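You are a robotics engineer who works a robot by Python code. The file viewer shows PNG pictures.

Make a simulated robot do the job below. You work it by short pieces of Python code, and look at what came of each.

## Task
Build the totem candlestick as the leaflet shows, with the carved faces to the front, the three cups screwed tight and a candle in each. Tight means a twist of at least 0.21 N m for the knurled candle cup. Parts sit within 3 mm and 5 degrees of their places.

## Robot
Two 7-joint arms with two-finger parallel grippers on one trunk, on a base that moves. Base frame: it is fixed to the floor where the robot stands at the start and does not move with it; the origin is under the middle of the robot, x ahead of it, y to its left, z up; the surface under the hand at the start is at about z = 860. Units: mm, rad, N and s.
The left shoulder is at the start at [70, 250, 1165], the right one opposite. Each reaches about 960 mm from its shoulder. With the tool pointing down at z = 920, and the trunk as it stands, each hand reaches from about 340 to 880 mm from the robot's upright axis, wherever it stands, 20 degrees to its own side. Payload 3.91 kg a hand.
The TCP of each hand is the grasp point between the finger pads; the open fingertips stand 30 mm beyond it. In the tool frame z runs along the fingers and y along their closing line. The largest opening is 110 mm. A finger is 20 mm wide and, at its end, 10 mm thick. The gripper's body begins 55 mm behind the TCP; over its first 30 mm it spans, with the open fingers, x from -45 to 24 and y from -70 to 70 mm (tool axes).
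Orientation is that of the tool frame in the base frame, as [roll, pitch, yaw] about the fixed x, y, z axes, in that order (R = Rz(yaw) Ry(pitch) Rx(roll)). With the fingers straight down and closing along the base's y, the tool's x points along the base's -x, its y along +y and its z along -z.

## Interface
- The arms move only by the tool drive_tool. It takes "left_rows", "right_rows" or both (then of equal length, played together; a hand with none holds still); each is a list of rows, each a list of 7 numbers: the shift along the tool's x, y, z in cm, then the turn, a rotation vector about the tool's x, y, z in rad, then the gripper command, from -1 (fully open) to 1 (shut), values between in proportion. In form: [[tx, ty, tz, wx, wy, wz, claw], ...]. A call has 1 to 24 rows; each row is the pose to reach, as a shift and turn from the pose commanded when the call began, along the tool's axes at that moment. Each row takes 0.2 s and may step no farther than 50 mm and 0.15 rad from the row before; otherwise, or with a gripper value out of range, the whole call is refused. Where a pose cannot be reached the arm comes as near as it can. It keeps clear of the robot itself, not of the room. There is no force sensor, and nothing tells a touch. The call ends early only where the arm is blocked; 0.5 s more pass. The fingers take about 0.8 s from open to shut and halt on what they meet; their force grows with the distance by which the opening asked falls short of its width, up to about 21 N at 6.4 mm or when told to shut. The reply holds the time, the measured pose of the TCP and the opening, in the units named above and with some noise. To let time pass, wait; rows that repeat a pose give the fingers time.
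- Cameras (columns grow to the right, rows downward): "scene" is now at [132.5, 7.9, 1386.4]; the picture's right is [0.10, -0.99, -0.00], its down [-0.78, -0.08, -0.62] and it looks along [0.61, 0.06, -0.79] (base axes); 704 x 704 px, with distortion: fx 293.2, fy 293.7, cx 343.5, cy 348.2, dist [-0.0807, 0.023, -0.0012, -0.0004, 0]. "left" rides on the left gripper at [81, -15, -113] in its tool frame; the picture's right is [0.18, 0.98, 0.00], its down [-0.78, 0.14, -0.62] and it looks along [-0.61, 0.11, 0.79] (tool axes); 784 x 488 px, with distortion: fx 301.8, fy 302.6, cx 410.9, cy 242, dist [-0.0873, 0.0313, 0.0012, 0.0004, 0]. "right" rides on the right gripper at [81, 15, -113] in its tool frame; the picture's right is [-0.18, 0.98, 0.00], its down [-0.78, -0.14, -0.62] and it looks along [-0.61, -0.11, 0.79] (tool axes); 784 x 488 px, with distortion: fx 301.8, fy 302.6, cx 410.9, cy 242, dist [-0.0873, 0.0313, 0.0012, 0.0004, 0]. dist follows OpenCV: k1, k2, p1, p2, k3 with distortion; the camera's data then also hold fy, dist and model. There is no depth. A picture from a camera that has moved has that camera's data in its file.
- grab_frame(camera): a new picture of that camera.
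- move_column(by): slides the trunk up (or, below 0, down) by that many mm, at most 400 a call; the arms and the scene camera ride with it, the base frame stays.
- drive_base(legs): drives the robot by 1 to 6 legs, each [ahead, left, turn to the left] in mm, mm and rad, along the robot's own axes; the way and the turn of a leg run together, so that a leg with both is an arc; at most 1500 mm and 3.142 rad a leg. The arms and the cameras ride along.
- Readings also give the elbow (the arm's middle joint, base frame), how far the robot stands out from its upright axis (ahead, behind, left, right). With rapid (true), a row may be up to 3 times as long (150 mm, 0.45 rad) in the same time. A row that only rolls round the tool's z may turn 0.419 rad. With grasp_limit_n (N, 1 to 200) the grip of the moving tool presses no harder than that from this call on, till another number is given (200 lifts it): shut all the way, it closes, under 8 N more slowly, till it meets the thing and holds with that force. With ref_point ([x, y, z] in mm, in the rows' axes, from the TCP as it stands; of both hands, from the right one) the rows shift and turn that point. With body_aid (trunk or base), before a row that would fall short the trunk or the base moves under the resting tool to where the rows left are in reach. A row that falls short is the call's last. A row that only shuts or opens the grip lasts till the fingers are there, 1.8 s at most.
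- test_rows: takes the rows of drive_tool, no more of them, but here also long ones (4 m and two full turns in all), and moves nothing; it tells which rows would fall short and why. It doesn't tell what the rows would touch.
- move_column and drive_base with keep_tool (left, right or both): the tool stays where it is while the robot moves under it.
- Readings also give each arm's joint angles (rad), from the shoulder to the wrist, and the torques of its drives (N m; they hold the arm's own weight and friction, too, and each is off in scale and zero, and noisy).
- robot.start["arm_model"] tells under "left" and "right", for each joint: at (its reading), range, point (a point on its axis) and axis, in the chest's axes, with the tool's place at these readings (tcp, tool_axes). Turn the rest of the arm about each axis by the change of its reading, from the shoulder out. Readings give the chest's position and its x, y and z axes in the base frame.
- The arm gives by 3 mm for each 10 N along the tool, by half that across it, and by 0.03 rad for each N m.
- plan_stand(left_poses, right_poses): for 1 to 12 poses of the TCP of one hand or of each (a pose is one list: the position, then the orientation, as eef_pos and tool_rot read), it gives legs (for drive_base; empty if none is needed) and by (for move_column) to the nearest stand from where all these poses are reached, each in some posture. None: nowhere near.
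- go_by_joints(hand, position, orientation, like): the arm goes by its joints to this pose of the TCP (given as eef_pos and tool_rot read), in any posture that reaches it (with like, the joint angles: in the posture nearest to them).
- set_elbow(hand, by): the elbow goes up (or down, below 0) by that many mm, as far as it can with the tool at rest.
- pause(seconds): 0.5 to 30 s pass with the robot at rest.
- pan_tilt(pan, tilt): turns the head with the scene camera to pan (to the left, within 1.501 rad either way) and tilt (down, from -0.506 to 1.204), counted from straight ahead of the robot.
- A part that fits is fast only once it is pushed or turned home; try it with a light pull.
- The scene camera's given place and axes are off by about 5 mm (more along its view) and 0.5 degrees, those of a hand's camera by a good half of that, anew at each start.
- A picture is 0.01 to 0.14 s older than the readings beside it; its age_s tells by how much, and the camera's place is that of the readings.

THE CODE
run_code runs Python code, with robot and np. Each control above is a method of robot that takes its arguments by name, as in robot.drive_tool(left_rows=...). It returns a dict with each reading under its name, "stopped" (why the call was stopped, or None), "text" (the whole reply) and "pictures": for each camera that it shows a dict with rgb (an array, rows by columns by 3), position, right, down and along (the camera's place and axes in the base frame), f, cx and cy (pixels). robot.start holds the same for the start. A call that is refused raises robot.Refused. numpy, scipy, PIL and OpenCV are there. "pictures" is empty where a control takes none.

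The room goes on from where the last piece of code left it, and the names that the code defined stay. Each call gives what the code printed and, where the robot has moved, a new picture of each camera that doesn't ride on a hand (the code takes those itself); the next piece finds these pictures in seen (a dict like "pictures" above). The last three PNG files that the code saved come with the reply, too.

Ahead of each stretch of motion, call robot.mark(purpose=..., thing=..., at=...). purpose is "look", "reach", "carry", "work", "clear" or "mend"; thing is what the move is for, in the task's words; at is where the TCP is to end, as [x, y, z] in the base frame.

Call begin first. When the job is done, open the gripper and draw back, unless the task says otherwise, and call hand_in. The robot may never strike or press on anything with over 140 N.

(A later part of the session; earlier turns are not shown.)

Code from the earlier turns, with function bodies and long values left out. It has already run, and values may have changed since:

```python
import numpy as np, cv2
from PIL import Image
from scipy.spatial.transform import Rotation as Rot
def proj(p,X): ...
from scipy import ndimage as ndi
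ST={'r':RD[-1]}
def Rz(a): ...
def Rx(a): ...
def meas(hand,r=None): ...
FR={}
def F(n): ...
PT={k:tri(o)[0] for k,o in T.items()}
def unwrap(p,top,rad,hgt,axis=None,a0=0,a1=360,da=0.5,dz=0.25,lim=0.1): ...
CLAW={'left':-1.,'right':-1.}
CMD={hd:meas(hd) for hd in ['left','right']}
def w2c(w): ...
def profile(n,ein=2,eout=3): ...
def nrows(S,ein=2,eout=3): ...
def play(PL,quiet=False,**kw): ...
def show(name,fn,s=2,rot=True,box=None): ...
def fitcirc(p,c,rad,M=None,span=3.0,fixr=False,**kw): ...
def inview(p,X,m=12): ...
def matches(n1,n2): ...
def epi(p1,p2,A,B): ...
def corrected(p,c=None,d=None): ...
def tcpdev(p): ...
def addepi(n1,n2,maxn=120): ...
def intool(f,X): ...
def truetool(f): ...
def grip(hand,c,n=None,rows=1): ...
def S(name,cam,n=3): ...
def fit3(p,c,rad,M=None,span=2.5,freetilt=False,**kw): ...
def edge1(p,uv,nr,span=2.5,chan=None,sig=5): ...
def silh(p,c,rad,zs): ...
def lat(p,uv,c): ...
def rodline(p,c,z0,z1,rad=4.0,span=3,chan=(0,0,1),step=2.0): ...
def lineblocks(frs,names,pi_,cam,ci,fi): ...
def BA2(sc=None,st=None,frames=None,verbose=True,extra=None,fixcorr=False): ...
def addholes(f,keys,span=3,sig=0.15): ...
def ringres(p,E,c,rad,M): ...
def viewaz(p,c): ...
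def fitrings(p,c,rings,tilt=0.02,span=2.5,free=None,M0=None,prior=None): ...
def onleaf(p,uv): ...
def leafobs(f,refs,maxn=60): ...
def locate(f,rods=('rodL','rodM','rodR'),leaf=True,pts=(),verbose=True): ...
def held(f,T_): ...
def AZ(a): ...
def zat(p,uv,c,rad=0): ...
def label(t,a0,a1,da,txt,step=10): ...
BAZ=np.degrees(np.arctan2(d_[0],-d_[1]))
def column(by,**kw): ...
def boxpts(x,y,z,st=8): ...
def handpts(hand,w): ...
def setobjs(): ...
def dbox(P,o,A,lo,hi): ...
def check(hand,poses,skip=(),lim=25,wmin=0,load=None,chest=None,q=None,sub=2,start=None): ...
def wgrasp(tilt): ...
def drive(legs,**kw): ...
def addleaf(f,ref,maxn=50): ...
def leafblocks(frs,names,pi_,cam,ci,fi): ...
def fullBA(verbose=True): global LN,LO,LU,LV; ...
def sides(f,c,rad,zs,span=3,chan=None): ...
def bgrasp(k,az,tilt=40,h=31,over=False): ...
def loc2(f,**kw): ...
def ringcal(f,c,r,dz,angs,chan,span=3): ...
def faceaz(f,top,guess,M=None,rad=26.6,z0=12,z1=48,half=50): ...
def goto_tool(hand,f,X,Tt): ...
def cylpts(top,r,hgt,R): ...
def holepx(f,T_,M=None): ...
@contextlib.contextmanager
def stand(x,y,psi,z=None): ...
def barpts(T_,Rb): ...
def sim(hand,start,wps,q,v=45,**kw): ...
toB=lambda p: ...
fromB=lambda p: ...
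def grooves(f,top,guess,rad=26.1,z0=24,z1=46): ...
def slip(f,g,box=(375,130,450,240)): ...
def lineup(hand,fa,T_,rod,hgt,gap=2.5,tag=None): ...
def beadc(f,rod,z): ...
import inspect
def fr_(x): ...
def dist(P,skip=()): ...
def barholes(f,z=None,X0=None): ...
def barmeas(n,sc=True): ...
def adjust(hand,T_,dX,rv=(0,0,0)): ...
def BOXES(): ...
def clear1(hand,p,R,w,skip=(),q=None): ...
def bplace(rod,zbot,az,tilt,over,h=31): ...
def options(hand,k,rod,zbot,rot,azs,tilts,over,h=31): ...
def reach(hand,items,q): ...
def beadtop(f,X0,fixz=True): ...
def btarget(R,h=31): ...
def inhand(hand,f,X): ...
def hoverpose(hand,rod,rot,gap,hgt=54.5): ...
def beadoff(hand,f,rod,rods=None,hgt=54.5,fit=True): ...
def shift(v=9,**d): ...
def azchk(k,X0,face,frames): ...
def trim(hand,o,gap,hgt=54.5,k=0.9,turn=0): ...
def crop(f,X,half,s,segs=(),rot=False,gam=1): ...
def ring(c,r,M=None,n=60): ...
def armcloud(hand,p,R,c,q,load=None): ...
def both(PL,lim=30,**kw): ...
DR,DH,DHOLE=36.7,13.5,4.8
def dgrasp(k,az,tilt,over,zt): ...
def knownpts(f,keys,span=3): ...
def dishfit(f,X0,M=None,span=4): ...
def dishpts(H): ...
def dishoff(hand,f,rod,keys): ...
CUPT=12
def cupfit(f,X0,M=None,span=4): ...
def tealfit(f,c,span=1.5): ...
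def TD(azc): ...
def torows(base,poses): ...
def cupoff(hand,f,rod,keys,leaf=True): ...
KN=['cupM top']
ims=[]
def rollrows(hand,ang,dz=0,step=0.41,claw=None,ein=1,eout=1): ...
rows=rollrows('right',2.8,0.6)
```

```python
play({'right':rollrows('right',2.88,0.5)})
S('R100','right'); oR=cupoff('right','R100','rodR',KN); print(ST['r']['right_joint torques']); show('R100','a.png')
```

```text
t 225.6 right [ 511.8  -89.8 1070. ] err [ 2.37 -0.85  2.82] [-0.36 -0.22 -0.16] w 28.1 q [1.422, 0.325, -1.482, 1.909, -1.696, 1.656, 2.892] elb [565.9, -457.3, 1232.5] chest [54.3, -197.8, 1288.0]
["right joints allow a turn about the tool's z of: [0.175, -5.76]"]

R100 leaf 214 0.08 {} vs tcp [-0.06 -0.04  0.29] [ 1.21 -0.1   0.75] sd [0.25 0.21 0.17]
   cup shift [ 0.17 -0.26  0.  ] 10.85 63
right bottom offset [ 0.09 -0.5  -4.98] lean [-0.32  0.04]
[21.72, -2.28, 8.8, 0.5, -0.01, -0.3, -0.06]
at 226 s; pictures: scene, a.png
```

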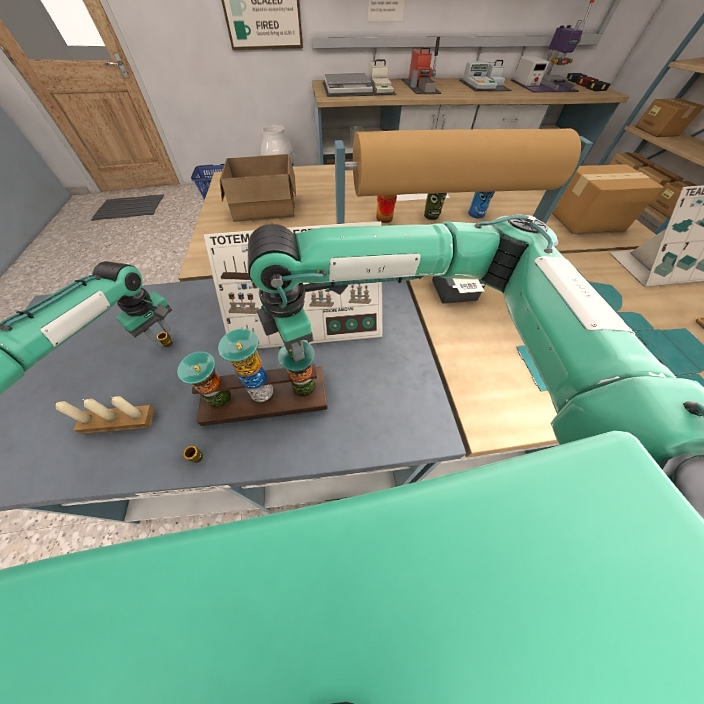

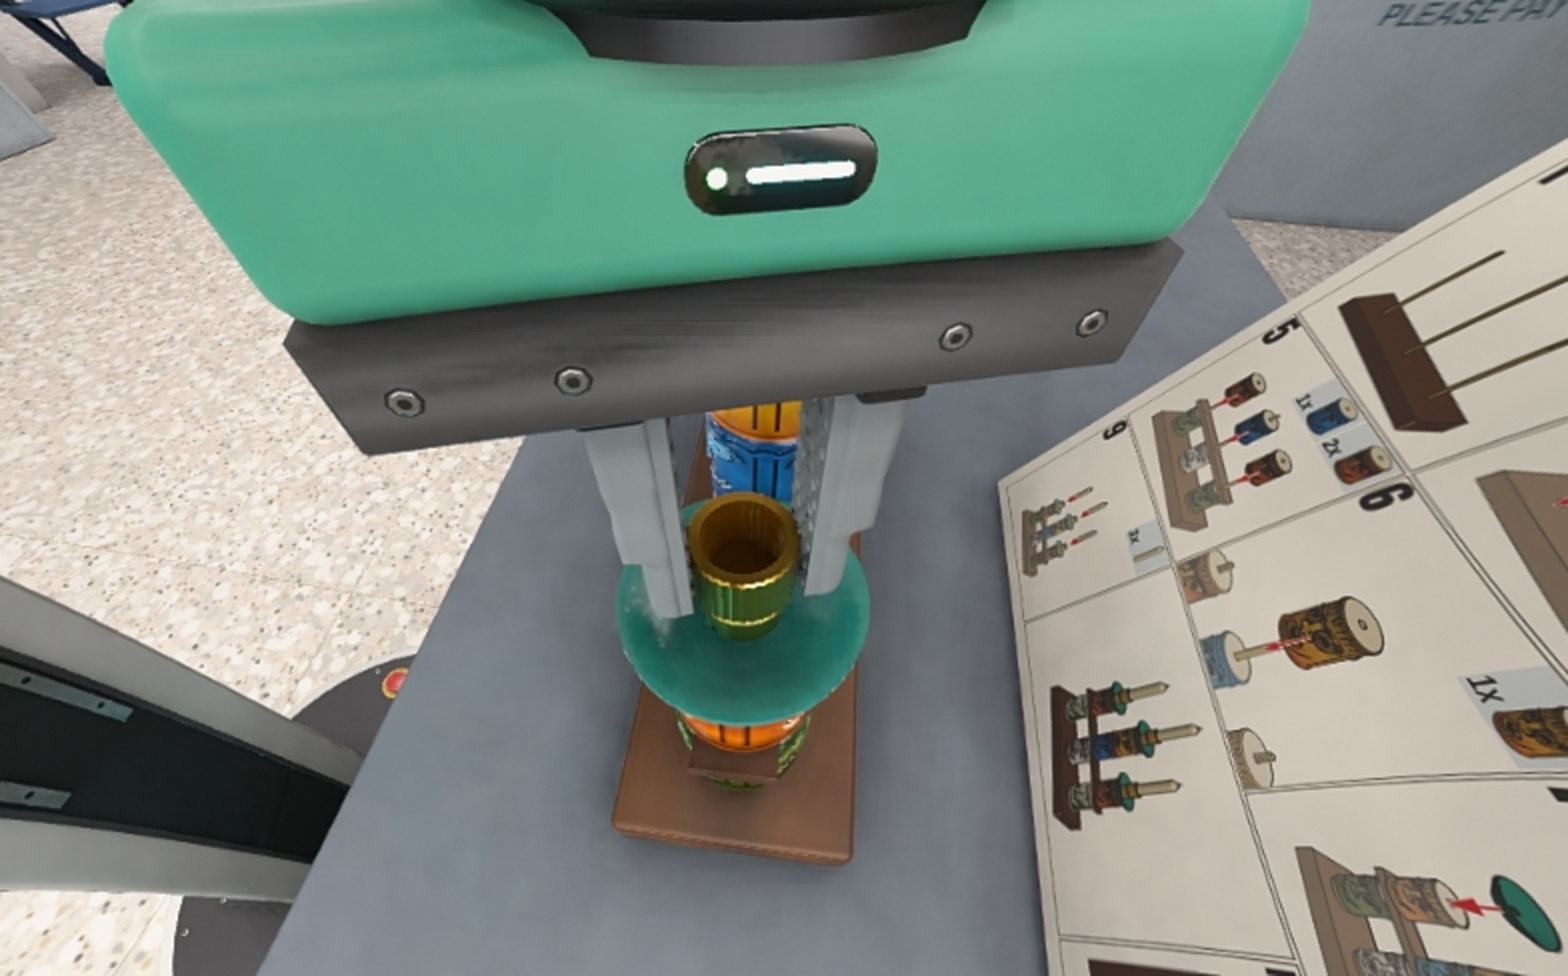

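```python
def flow(f,g,pts3,win=15):
    "pixel motion of world points between two pictures, beyond what the cameras' poses explain"
    A,B=[cv2.cvtColor(FR[x]['rgb'],cv2.COLOR_RGB2GRAY) for x in(f,g)]; a=np.atleast_2d(proj(F(f),pts3)).astype(np.float32); b=np.atleast_2d(proj(F(g),pts3)).astype(np.float32)
    nx,st_,_=cv2.calcOpticalFlowPyrLK(A,B,a[:,None],b[:,None].copy(),winSize=(win,win),maxLevel=0,flags=cv2.OPTFLOW_USE_INITIAL_FLOW,criteria=(3,40,0.002)); return (nx[:,0]-b)
BP=np.array([PT['base nearL'],PT['base nearR'],PT['base farR'],np.r_[PT['rodL top'][:2],1027],np.r_[PT['rodM top'][:2],1082]])
def basechk(g,ref='S94'):
    S(g,'scene'); locate(g,rods=(),verbose=False); d=flow(ref,g,BP); print('base px',d.round(2).tolist())
basechk('S100')
p,R=CMD['right']; back=rollrows('right',-5.7,0,claw=w2c(42))
play({'right':[(p,R,w2c(42))]+back})
S('R101','right'); print(ST['r']['right_joint torques'])
def cupaxis(hand,f,rod,ztop,keys=()):
    locate(f,rods=(),pts=knownpts(f,keys) if keys else ()); p=F(f); X0=np.r_[PT[rod+' top'][:2],ztop]
    o=fitcirc(p,X0,10.85,span=3,n=72,chan=(0.5,0.5,0)); c=np.array(p['position']); d=o['c']-c; s=((X0-c)[:2]@d[:2])/(d[:2]@d[:2]); X=c+d*s
    print(f,'cup top z',X[2].round(2),'side miss',(X-X0)[:2].round(2),'r',round(o['r']*s,2),o['n'],'| rod in tool',intool(f,X).round(2),'lean',np.degrees(truetool(f)[1][:2,2]).round(2)); return X
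for f in ('R98','R99','R100','R101'): X=cupaxis('right',f,'rodR',1058,KN)
```

```text
base px [[-1.149999976158142, -0.23000000417232513], [-0.23999999463558197, -0.11999999731779099], [0.019999999552965164, 0.25], [-0.15000000596046448, -0.23000000417232513], [-0.1599999964237213, -0.30000001192092896]]
t 229.5 right [ 512.7  -89.9 1070.7] err [ 3.27 -0.95  3.52] [-0.2   0.19  0.37] w 41.8 q [1.545, 0.33, -1.609, 1.906, -1.611, 1.531, -2.806] elb [568.8, -459.1, 1276.0] chest [54.1, -196.7, 1286.9]
["right joints allow a turn about the tool's z of: [5.934, -0.175]"]
[22.91, -1.84, 9.25, -0.09, 0.05, -0.24, -0.04]
cupM top [-0.08 -0.35] | 
R98 leaf 273 0.08 {} vs tcp [ 0.07 -0.   -0.03] [ 1.72 -0.98 -0.31] sd [0.18 0.22 0.15]
R98 cup top z 1058.87 side miss [-0.06  0.02] r 10.89 72 | rod in tool [-0.6   0.1  12.72] lean [-0.13  0.21]

R99 leaf 184 0.08 {} vs tcp [ 0.   -0.06  0.  ] [ 1.43 -0.69 -0.37] sd [0.24 0.18 0.18]
R99 cup top z 1058.4 side miss [0.43 0.01] r 10.88 72 | rod in tool [-0.34  0.05 12.52] lean [-0.21  0.01]

R100 leaf 218 0.07 {} vs tcp [-0.06 -0.04  0.29] [ 1.23 -0.1   0.74] sd [0.25 0.22 0.17]
R100 cup top z 1057.63 side miss [-0.14 -0.04] r 10.94 63 | rod in tool [-0.66 -0.01 13.01] lean [ 0.15 -0.07]

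R101 leaf 258 0.08 {} vs tcp [ 0.01 -0.02 -0.04] [0.91 0.11 0.01] sd [0.19 0.22 0.17]
R101 cup top z 1057.33 side miss [ 0.16 -0.04] r 10.95 72 | rod in tool [-0.07  0.9  13.41] lean [-0.28  0.16]
at 229 s; pictures: scene
```

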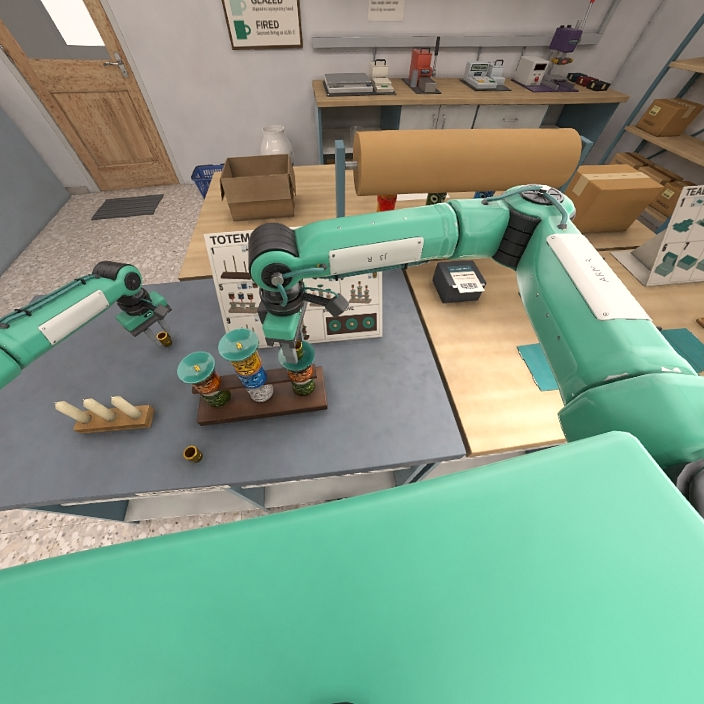

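```python
HP=np.array([PT['base nearR'],PT['base farR'],PT['base nearL']]); print(PT['base nearR'],PT['base farR'],flow('R97','R101',HP,21).round(2).tolist())
def regrip(hand,f,X,zt=CUPT,k=0.7):
    p,R=CMD[hand]; T=intool(f,X); return p+R@(np.array([k,k,1])*(T-[0,0,zt]))
p1=regrip('right','R101',X,12.6); R=CMD['right'][1]
play({'right':[(p1,R,w2c(34)),(p1,R,1.0)]},quiet=True)
play({'right':rollrows('right',5.7,1.15)})
S('R102','right'); X=cupaxis('right','R102','rodR',1056.3); print(ST['r']['right_joint torques']); basechk('S102')
```

```text
[ 467.31 -146.    884.43] [ 573.65 -127.18  884.42] [[-0.17000000178813934, -0.5], [-0.23000000417232513, 0.1599999964237213], [0.23999999463558197, -2.890000104904175]]
t 233.7 right [ 511.5  -89.  1067.2] err [ 2.69 -0.19  1.98] [-0.32 -0.05 -0.16] w 27.6 q [1.431, 0.326, -1.485, 1.909, -1.686, 1.649, 2.896] elb [565.3, -457.0, 1231.7] chest [53.6, -196.8, 1284.5]
["right joints allow a turn about the tool's z of: [0.175, -5.76]"]
R102 leaf 202 0.08 {} vs tcp [-0.   -0.01  0.16] [0.82 0.08 1.16] sd [0.22 0.19 0.16]
R102 cup top z 1057.03 side miss [-0.22 -0.06] r 10.88 61 | rod in tool [ 0.65  0.05 11.32] lean [-0.04  0.03]
[21.36, -1.79, 8.51, 0.4, -0.02, -0.08, -0.08]
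base px [[-1.2100000381469727, -0.33000001311302185], [-0.17000000178813934, -0.05000000074505806], [-0.12999999523162842, 0.14000000059604645], [0.03999999910593033, -0.1599999964237213], [-0.4399999976158142, -0.20999999344348907]]
at 234 s; pictures: scene
```

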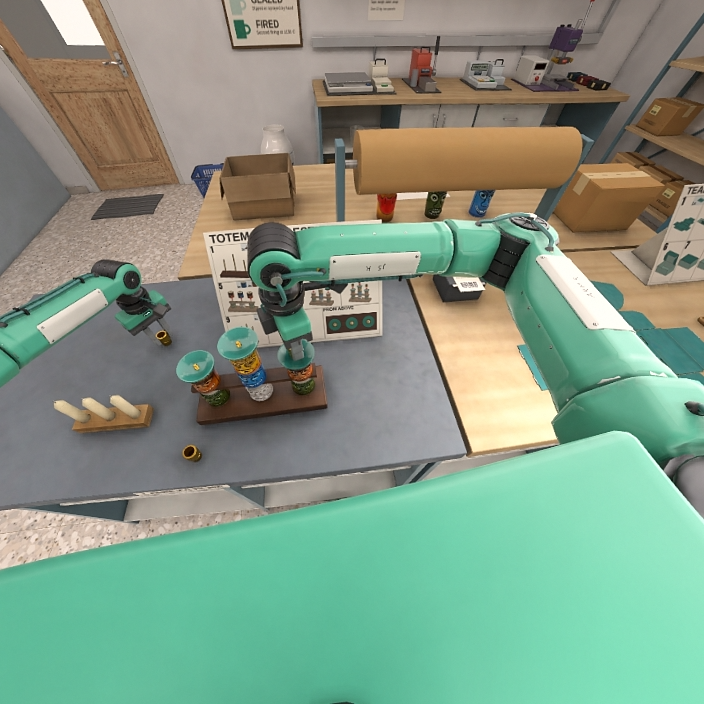

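```python
def baseedges():
    M=Rz(BAZ); c=np.r_[PT['rodM top'][:2],0]; P=[np.array(PT[k]) for k in('base nearL','base nearR','base farR','base farL')]
    return [np.linspace(P[i],P[(i+1)%4],60) for i in range(4)]
ims=[np.hstack([crop(f,PT[k],20,12,baseedges()) for k in('base nearL','base nearR','base farR')]) for f in('S94','S102')]
Image.fromarray(np.vstack(ims)).save('a.png'); print([F(f)['position'] for f in('S94','S100','S102')])
show('R102','b.png')
```

```text
[array([ 183.64, -190.23, 1505.47]), array([ 183.13, -188.36, 1511.88]), array([ 183.22, -188.02, 1506.88])]
at 234 s; pictures: a.png, b.png
```

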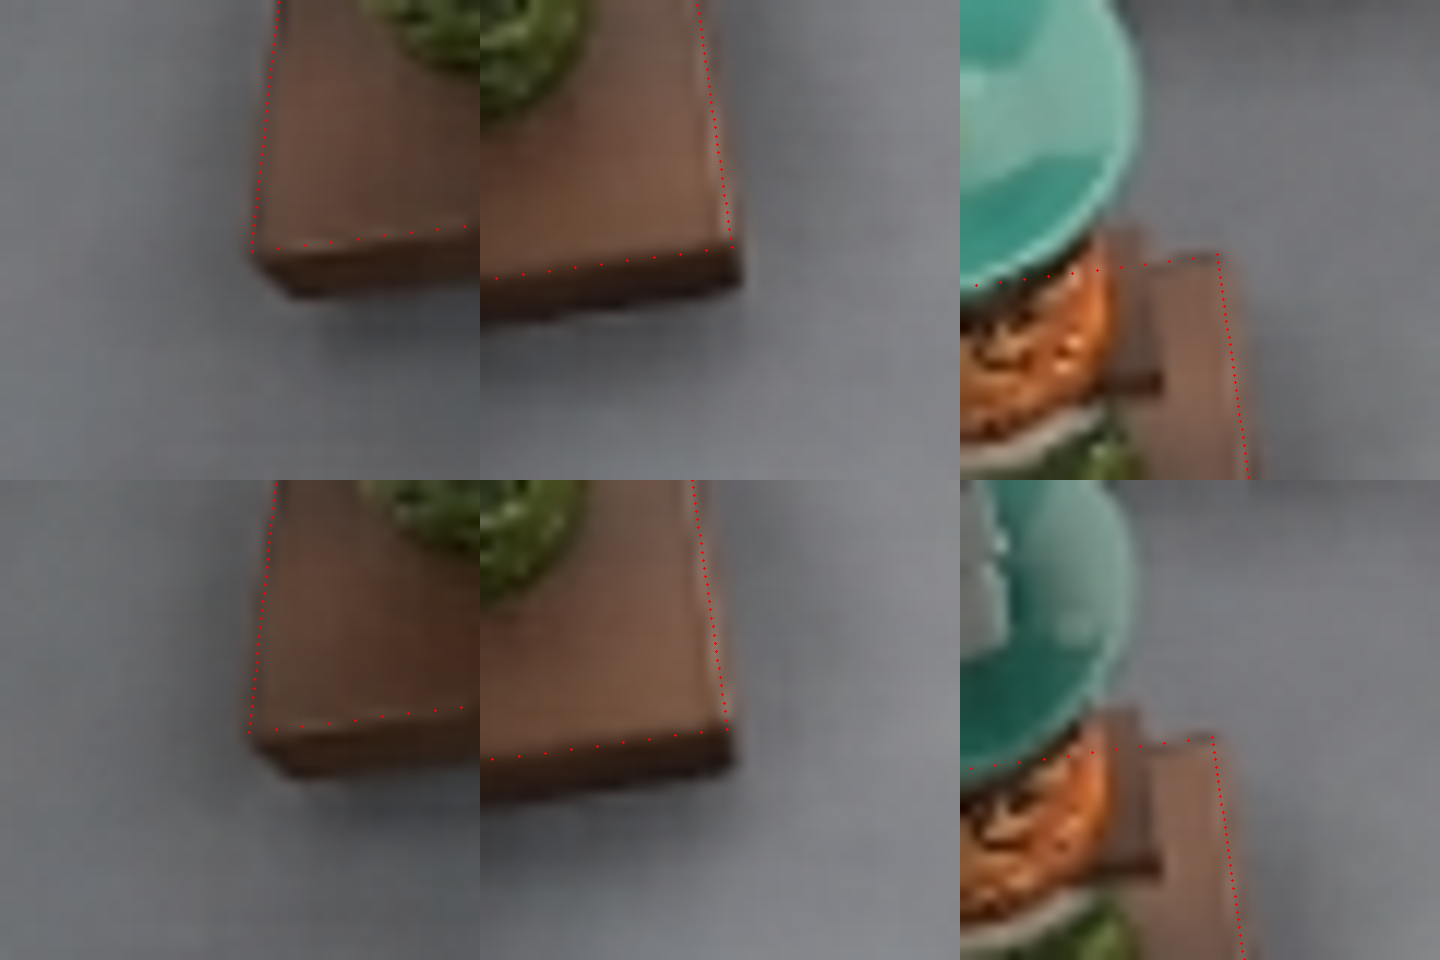

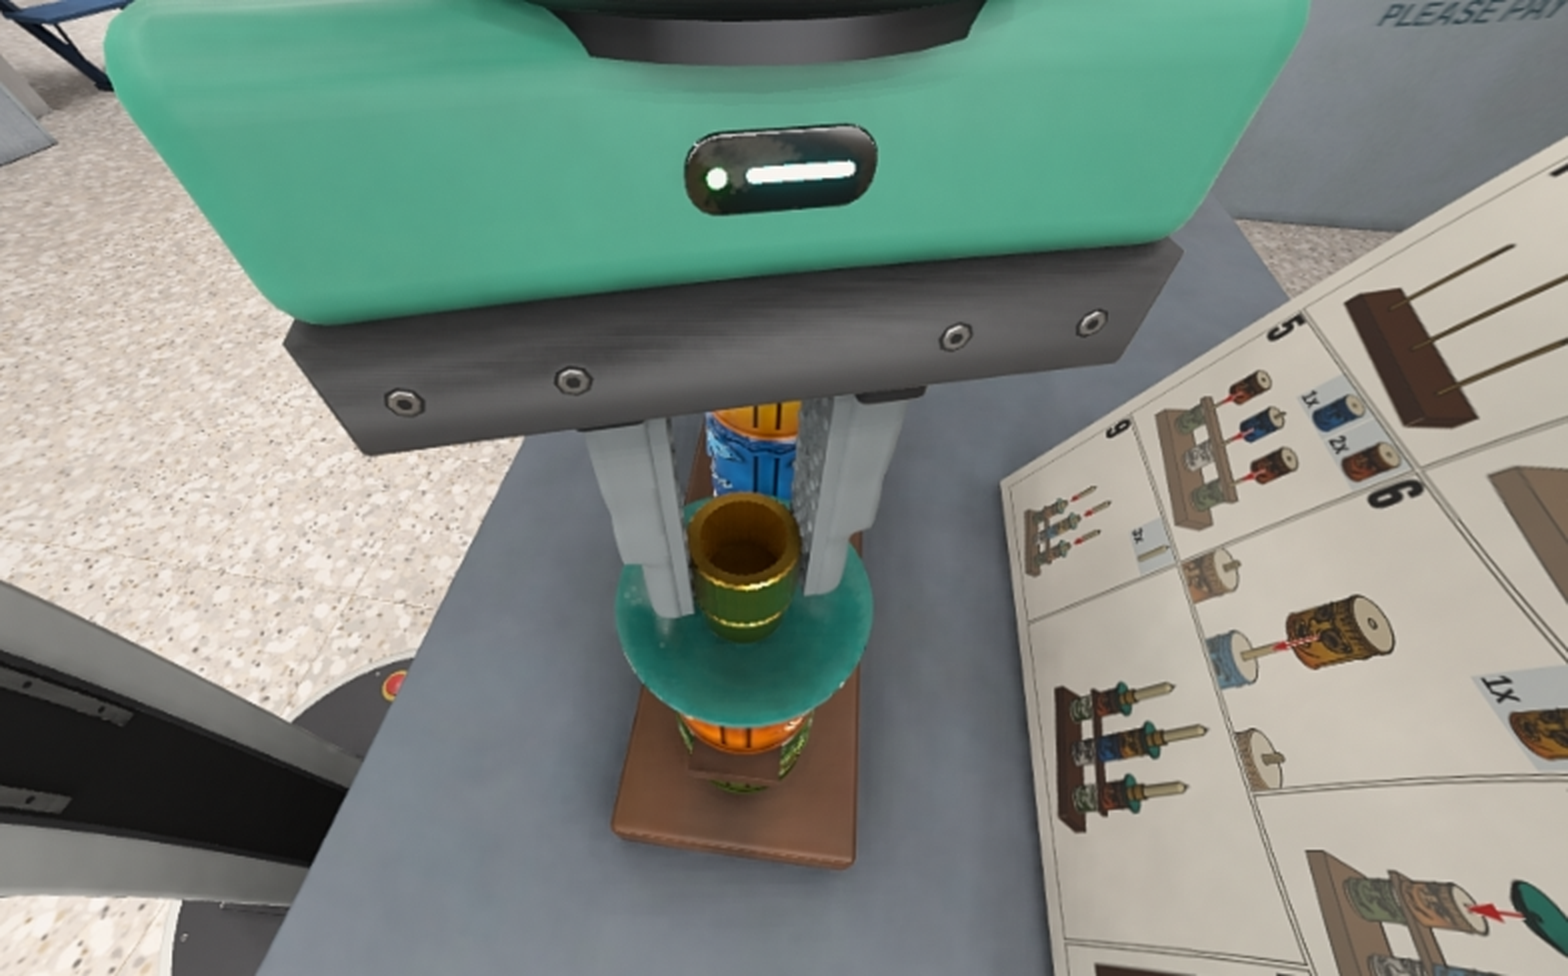

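```python
def windback(hand,ang=5.7):
    p,R=CMD[hand]; play({hand:[(p,R,w2c(42))]+rollrows(hand,-ang,0,claw=w2c(42))},quiet=True); print('t',ST['r']['time'],'q7',ST['r'][hand+'_joint angles'][6],'tau7',ST['r'][hand+'_joint torques'][6],'elb',ST['r'][hand+'_elbow'])
windback('right')
S('R103','right'); X=cupaxis('right','R103','rodR',1056,KN)
def dishz(f,rod,z0):
    p=F(f); o=fitcirc(p,np.r_[PT[rod+' top'][:2],z0],DR,span=3,n=120,chan=(0.5,-0.5,0)); return (o['c']-np.r_[PT[rod+' top'][:2],z0]).round(2),round(o['r'],2),o['n']
for f in('R97','R98','R101','R103'): print(f,dishz(f,'rodR',1025.8))
```

```text
t 237.5 q7 -2.801 tau7 0.0 elb [567.9, -454.6, 1274.2]

R103 leaf 247 0.08 {} vs tcp [ 0.   -0.02  0.04] [ 0.8  -0.07  0.96] sd [0.19 0.22 0.17]
R103 cup top z 1056.67 side miss [-0.  0.] r 10.9 72 | rod in tool [ 0.38 -0.69 11.4 ] lean [-0.26 -0.08]
R97 (array([-0.24, -0.4 ,  0.  ]), np.float64(36.89), 67)
R98 (array([-0.18, -0.37,  0.  ]), np.float64(36.92), 65)
R101 (array([-0.09, -0.94,  0.  ]), np.float64(36.73), 59)
R103 (array([-0.2 , -0.79,  0.  ]), np.float64(36.58), 57)
at 238 s; pictures: scene
```

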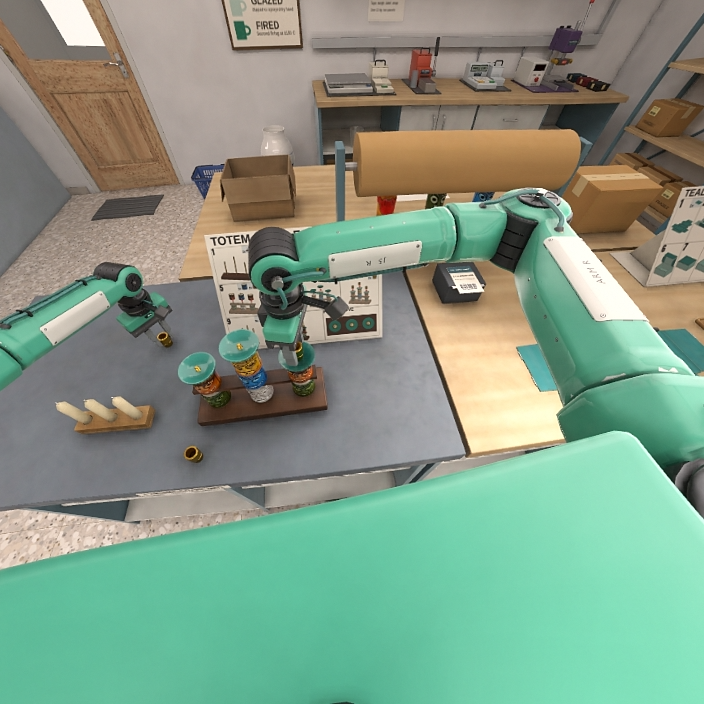

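```python
def stroke(hand,p1,ang=5.7,**kw):
    R=CMD[hand][1]; old=CMD[hand]; CMD[hand]=(p1,R); rows=rollrows(hand,ang,ang/6.283*1.25,claw=1.0); CMD[hand]=old
    play({hand:[(p1,R,w2c(35)),(p1,R,1.0)]+rows},quiet=True,**kw); r=ST['r']
    print('t',r['time'],'q7',r[hand+'_joint angles'][6],'tau',r[hand+'_joint torques'],'w',r[hand+'_gripper_width'],'err',np.degrees(Rot.from_matrix(meas(hand)[1]@CMD[hand][1].T).as_rotvec()))
stroke('right',regrip('right','R103',X,12,k=0.5),grasp_limit_n=15)
S('R104','right'); X=cupaxis('right','R104','rodR',1055.5)
windback('right'); S('R105','right'); X=cupaxis('right','R105','rodR',1055.5,KN)
```

```text
t 242.0 q7 2.883 tau [22.23, -2.34, 9.5, 1.12, 0.07, -0.07, -0.02] w 27.6 err [-0.34 -0.14 -0.22]
R104 leaf 209 0.07 {} vs tcp [-0.02  0.01  0.12] [ 0.65 -1.4   0.22] sd [0.22 0.19 0.16]
R104 cup top z 1055.21 side miss [-0.2  -0.06] r 10.93 60 | rod in tool [-0.   -0.02 11.98] lean [ 0.02 -0.01]
t 245.8 q7 -2.803 tau7 0.02 elb [569.8, -456.9, 1271.7]

R105 leaf 249 0.08 {} vs tcp [0.02 0.01 0.03] [ 0.61 -1.08  0.02] sd [0.18 0.22 0.17]
R105 cup top z 1055.8 side miss [-0.06  0.02] r 10.87 72 | rod in tool [ 0.4  -0.19 11.44] lean [0.11 0.24]
at 246 s; pictures: scene
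```

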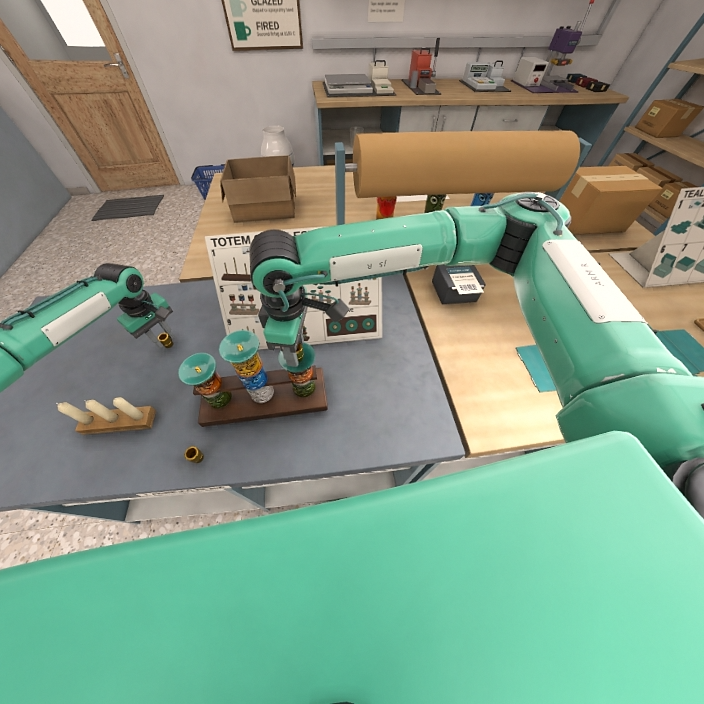

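```python
stroke('right',regrip('right','R105',X,11.8,k=0.5))
S('R106','right'); X=cupaxis('right','R106','rodR',1054.4); show('R106','a.png',s=5,box=(320,120,520,290))
```

```text
t 250.1 q7 2.88 tau [22.89, -2.68, 9.68, 1.46, 0.01, -0.33, 0.01] w 28.0 err [-0.32 -0.05  0.01]
R106 leaf 209 0.07 {} vs tcp [-0.03 -0.05  0.11] [0.82 0.4  1.31] sd [0.25 0.19 0.17]
R106 cup top z 1053.81 side miss [-0.1  -0.03] r 10.95 63 | rod in tool [-0.93 -0.02 12.64] lean [-0.    0.01]
at 250 s; pictures: scene, a.png
```

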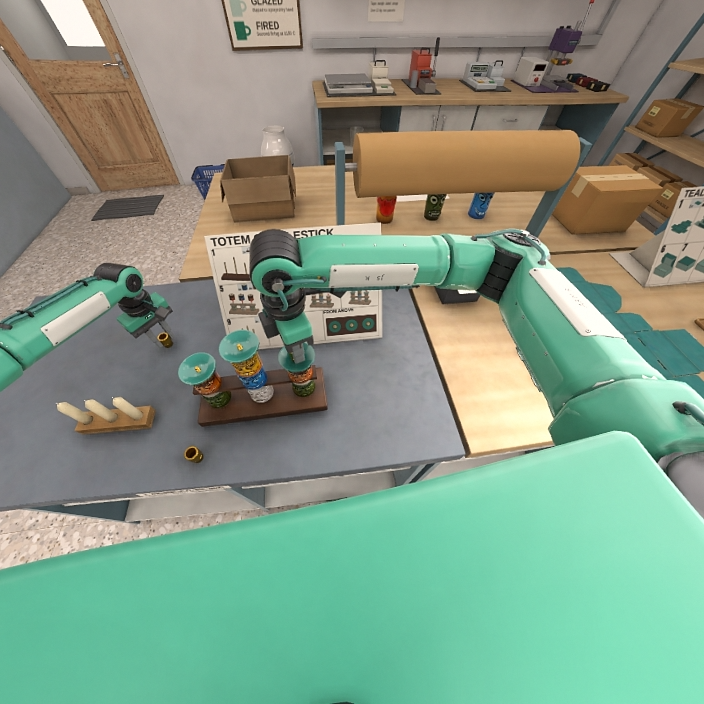

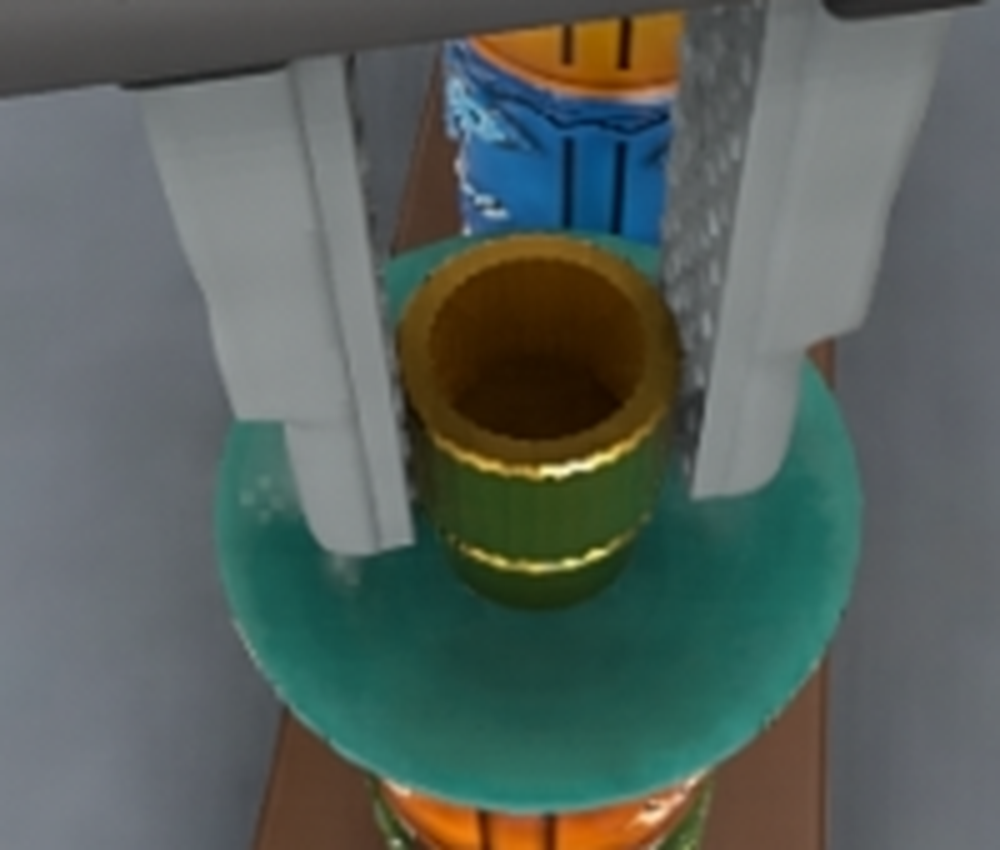

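```python
windback('right'); S('R107','right'); X=cupaxis('right','R107','rodR',1054.3,KN)
stroke('right',regrip('right','R107',X,11.8,k=0.5),ang=2.4)
TAU0={'right':-0.055,'left':-0.155}
def tau(hand): return (ST['r'][hand+'_joint torques'][6]-TAU0[hand])*(1 if hand=='right' else -1)
def nudge(hand,ang):
    play({hand:rollrows(hand,ang,ang/6.283*1.25,ein=0,eout=0)},quiet=True); r=ST['r']
    print('t',r['time'],'q7',r[hand+'_joint angles'][6],'tau',round(tau(hand),2),'w',r[hand+'_gripper_width'],'lag',np.degrees(Rot.from_matrix(meas(hand)[1]@CMD[hand][1].T).as_rotvec())[2].round(2))
while tau('right')<0.15 and ST['r']['right_joint angles'][6]<2.1: nudge('right',0.8)
S('R108','right'); X=cupaxis('right','R108','rodR',1053.4); show('R108','a.png')
```

```text
t 253.9 q7 -2.808 tau7 0.0 elb [568.6, -457.2, 1272.5]

R107 leaf 249 0.07 {} vs tcp [ 0.01 -0.02  0.01] [-0.17 -0.93  0.8 ] sd [0.19 0.2  0.17]
R107 cup top z 1054.46 side miss [ 0.11 -0.03] r 10.92 72 | rod in tool [ 0.07  0.8  12.37] lean [-0.29  0.16]
t 256.8 q7 -0.408 tau [23.06, -2.37, 10.4, 0.46, 0.03, -0.34, 0.11] w 28.4 err [-0.37 -0.08  0.07]
R108 leaf 180 0.1 {} vs tcp [ 0.02 -0.01  0.15] [ 0.11  0.32 -0.44] sd [0.19 0.26 0.16]
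R108 cup top z 1053.74 side miss [0.16 0.08] r 10.88 72 | rod in tool [-0.36  0.   11.5 ] lean [-0.02 -0.  ]
at 257 s; pictures: scene, a.png
```

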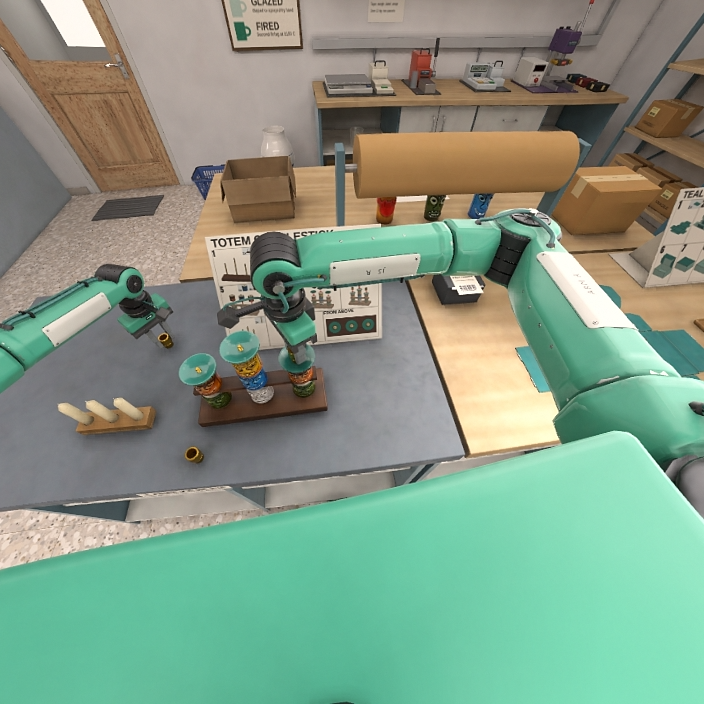

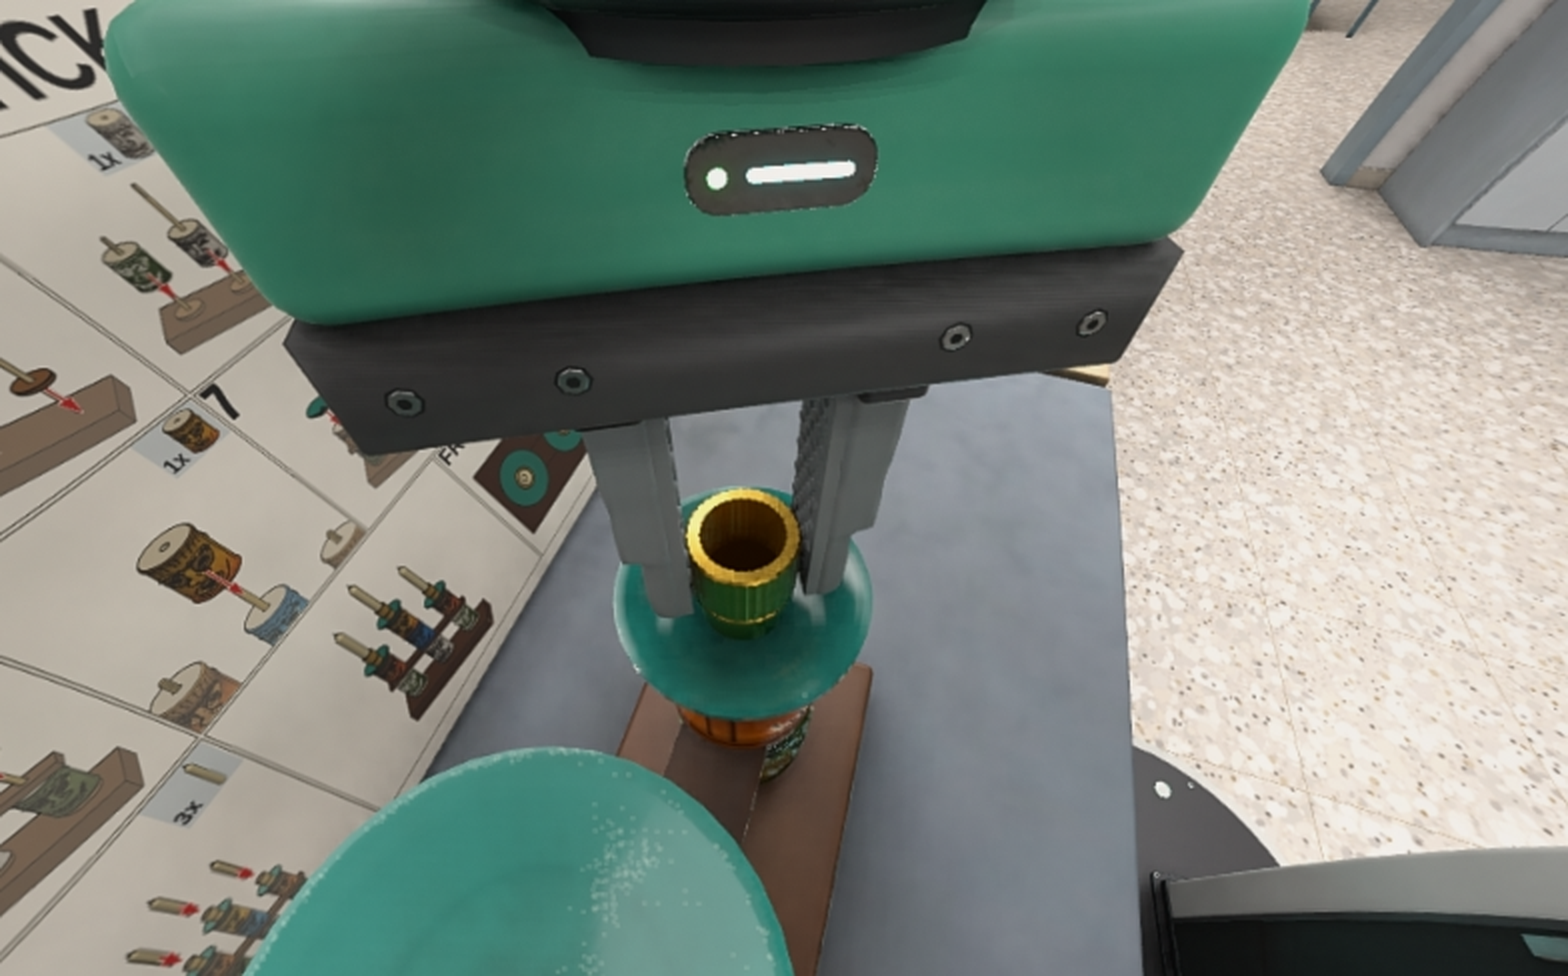

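```python
def redaz(f,k,g): return grooves(f,np.r_[PT['disc'+k][:2],1012.3],g,z0=30,z1=48)
print(redaz('R99','R',99.3),redaz('R108','R',99.3))
nudge('right',0.4)
S('R109','right'); X=cupaxis('right','R109','rodR',1053.4); print(redaz('R109','R',99.3))
Image.fromarray(np.hstack([crop(f,held(f,np.array([0,0,20.])),40,10,rot=True,gam=0.8) for f in('R108','R109')])).save('a.png')
```

```text
(np.float64(99.6), -0.65) (np.float64(99.3), -0.6)
t 257.4 q7 -0.009 tau 0.18 w 28.4 lag 0.07
R109 leaf 192 0.07 {} vs tcp [-0.02 -0.03  0.04] [ 0.58  0.41 -0.62] sd [0.21 0.2  0.17]
R109 cup top z 1053.59 side miss [0.43 0.02] r 10.88 72 | rod in tool [-0.48  0.11 11.42] lean [-0.03 -0.15]
(np.float64(99.2), -0.61)
at 257 s; pictures: scene, a.png
```

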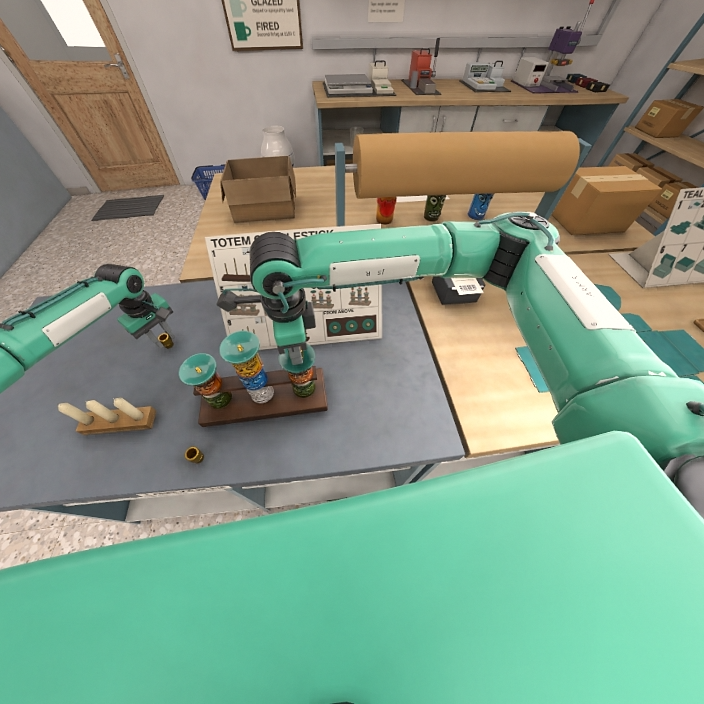

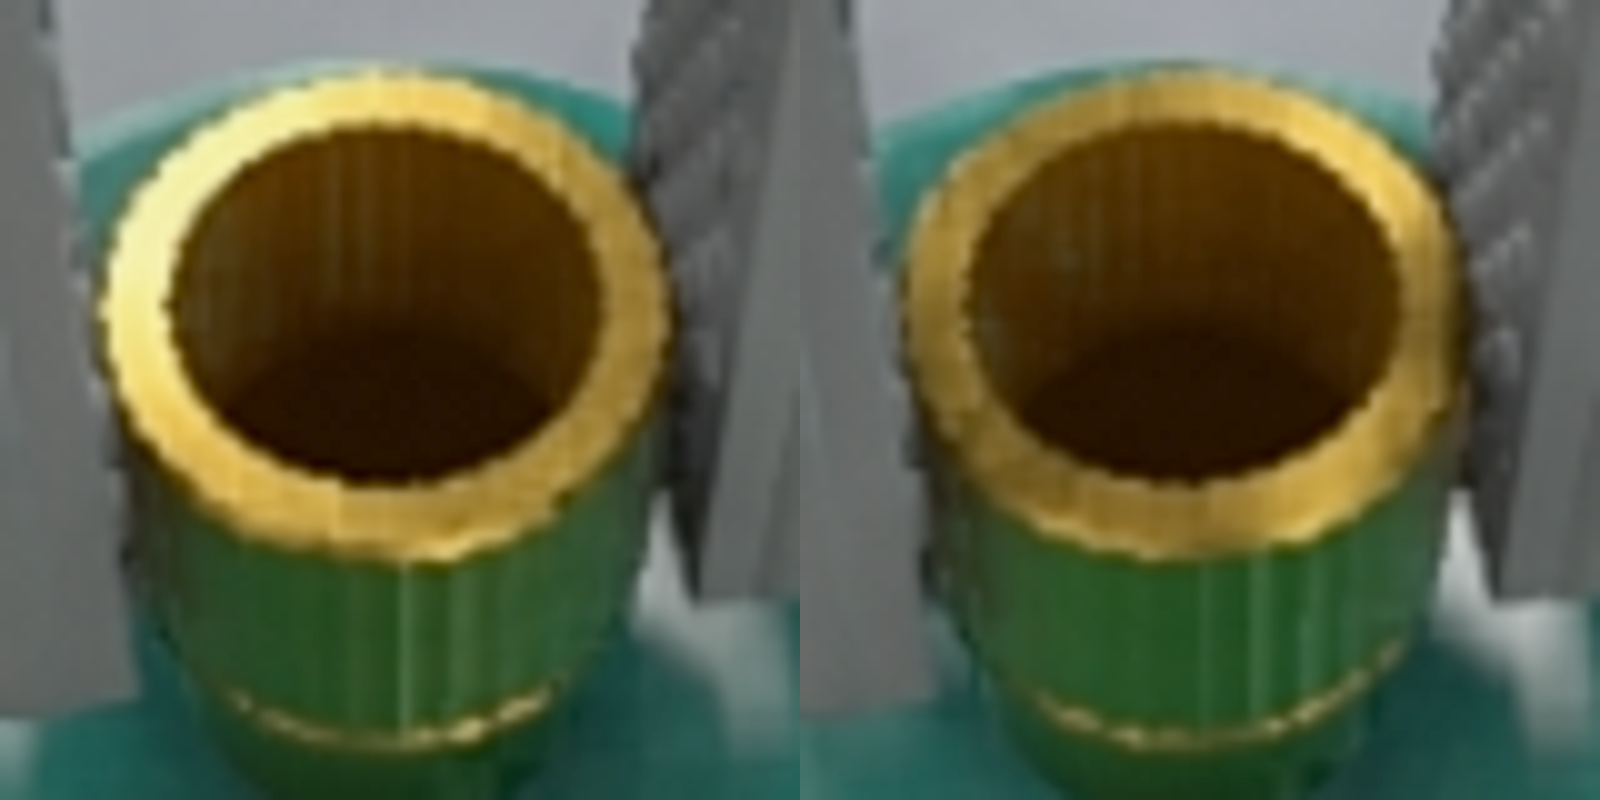

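```python
def knurl(f,T=None,plot=False):
    t,Rt=truetool(f); p=F(f); o=fitcirc(p,t+Rt@(np.array([0,0,11.8]) if T is None else T),10.85,span=3,n=72,chan=(0.5,0.5,0)); X=o['c']
    a0=np.degrees(np.arctan2(Rt[1,0],Rt[0,0])); d=p['position']-X; va=np.degrees(np.arctan2(d[1],d[0])); va=a0+((va-a0+180)%360-180)
    im=unwrap(p,X,14.1,20,a0=round(va-a0)+a0-50,a1=round(va-a0)+a0+50,da=0.25,dz=0.25,lim=0.0).astype(float)[16:72]
    g=np.log(im.mean(2)+5).mean(0); g=g-ndi.gaussian_filter1d(g,20); A=np.radians(round(va-a0)-50+0.25*np.arange(len(g))); w_=np.hanning(len(g))
    Ns=np.arange(16,80); sp=np.array([(g*w_*np.exp(-1j*N*A)).sum() for N in Ns])/w_.sum()
    return Ns,sp,im
ims=[]
for f in('R97','R99','R100','R106','R108','R109'):
    Ns,sp,im=knurl(f); j=np.argsort(-np.abs(sp))[:4]; print(f,[(int(Ns[i]),round(float(abs(sp[i])),3),round(float(np.degrees(np.angle(sp[i]))))) for i in j]); ims.append(cv2.resize(np.clip(im*1.8,0,255).astype(np.uint8),None,fx=3,fy=2))
Image.fromarray(np.vstack(ims)).save('a.png')
```

```text
R97 [(31, 0.06, 81), (30, 0.059, 69), (32, 0.058, 93), (29, 0.057, 57)]
R99 [(30, 0.01, -12), (29, 0.01, -20), (31, 0.01, -5), (28, 0.01, -29)]
R100 [(32, 0.053, 9), (31, 0.053, -15), (33, 0.052, 33), (30, 0.052, -39)]
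R106 [(33, 0.01, -102), (34, 0.01, -86), (32, 0.009, -119), (35, 0.009, -71)]
R108 [(33, 0.055, 172), (32, 0.055, 168), (34, 0.054, 177), (31, 0.052, 164)]
R109 [(30, 0.042, -176), (31, 0.042, -179), (29, 0.041, -173), (32, 0.04, 177)]
at 257 s; pictures: a.png
```

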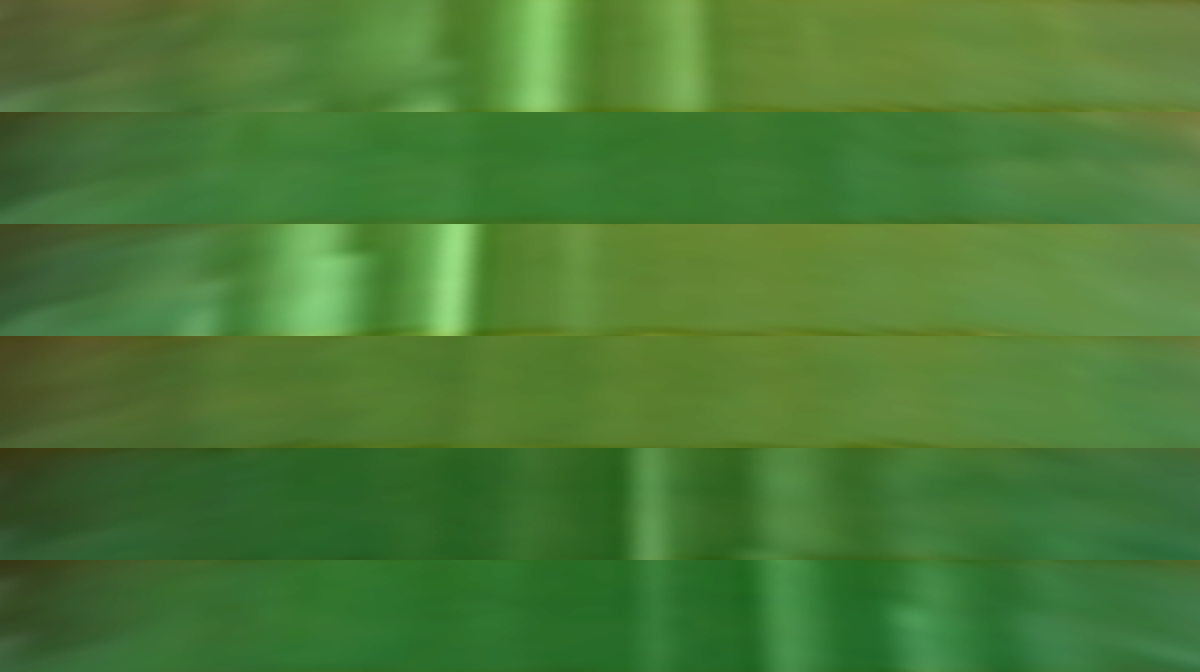

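```python
def kphase(f):
    Ns,sp,im=knurl(f); z=sp[Ns==32][0]; return round(float(abs(z)),3),round(float(np.degrees(np.angle(z))))
nudge('right',0.295)
S('R110','right'); X=cupaxis('right','R110','rodR',1053.4); print(redaz('R110','R',99.3),kphase('R109'),kphase('R110'))
Image.fromarray(np.vstack([cv2.resize(np.clip(knurl(f)[2]*1.8,0,255).astype(np.uint8),None,fx=3,fy=2) for f in('R108','R109','R110')])).save('a.png')
```

```text
t 258.1 q7 0.284 tau 0.06 w 28.6 lag 0.01
R110 leaf 249 0.07 {} vs tcp [ 0.02 -0.01 -0.02] [ 0.4   0.17 -0.78] sd [0.19 0.17 0.17]
R110 cup top z 1053.56 side miss [ 0.08 -0.02] r 10.86 72 | rod in tool [-0.21  0.06 11.42] lean [0.07 0.3 ]
(np.float64(99.4), -0.56) (0.04, 177) (0.013, -112)
at 258 s; pictures: scene, a.png
```

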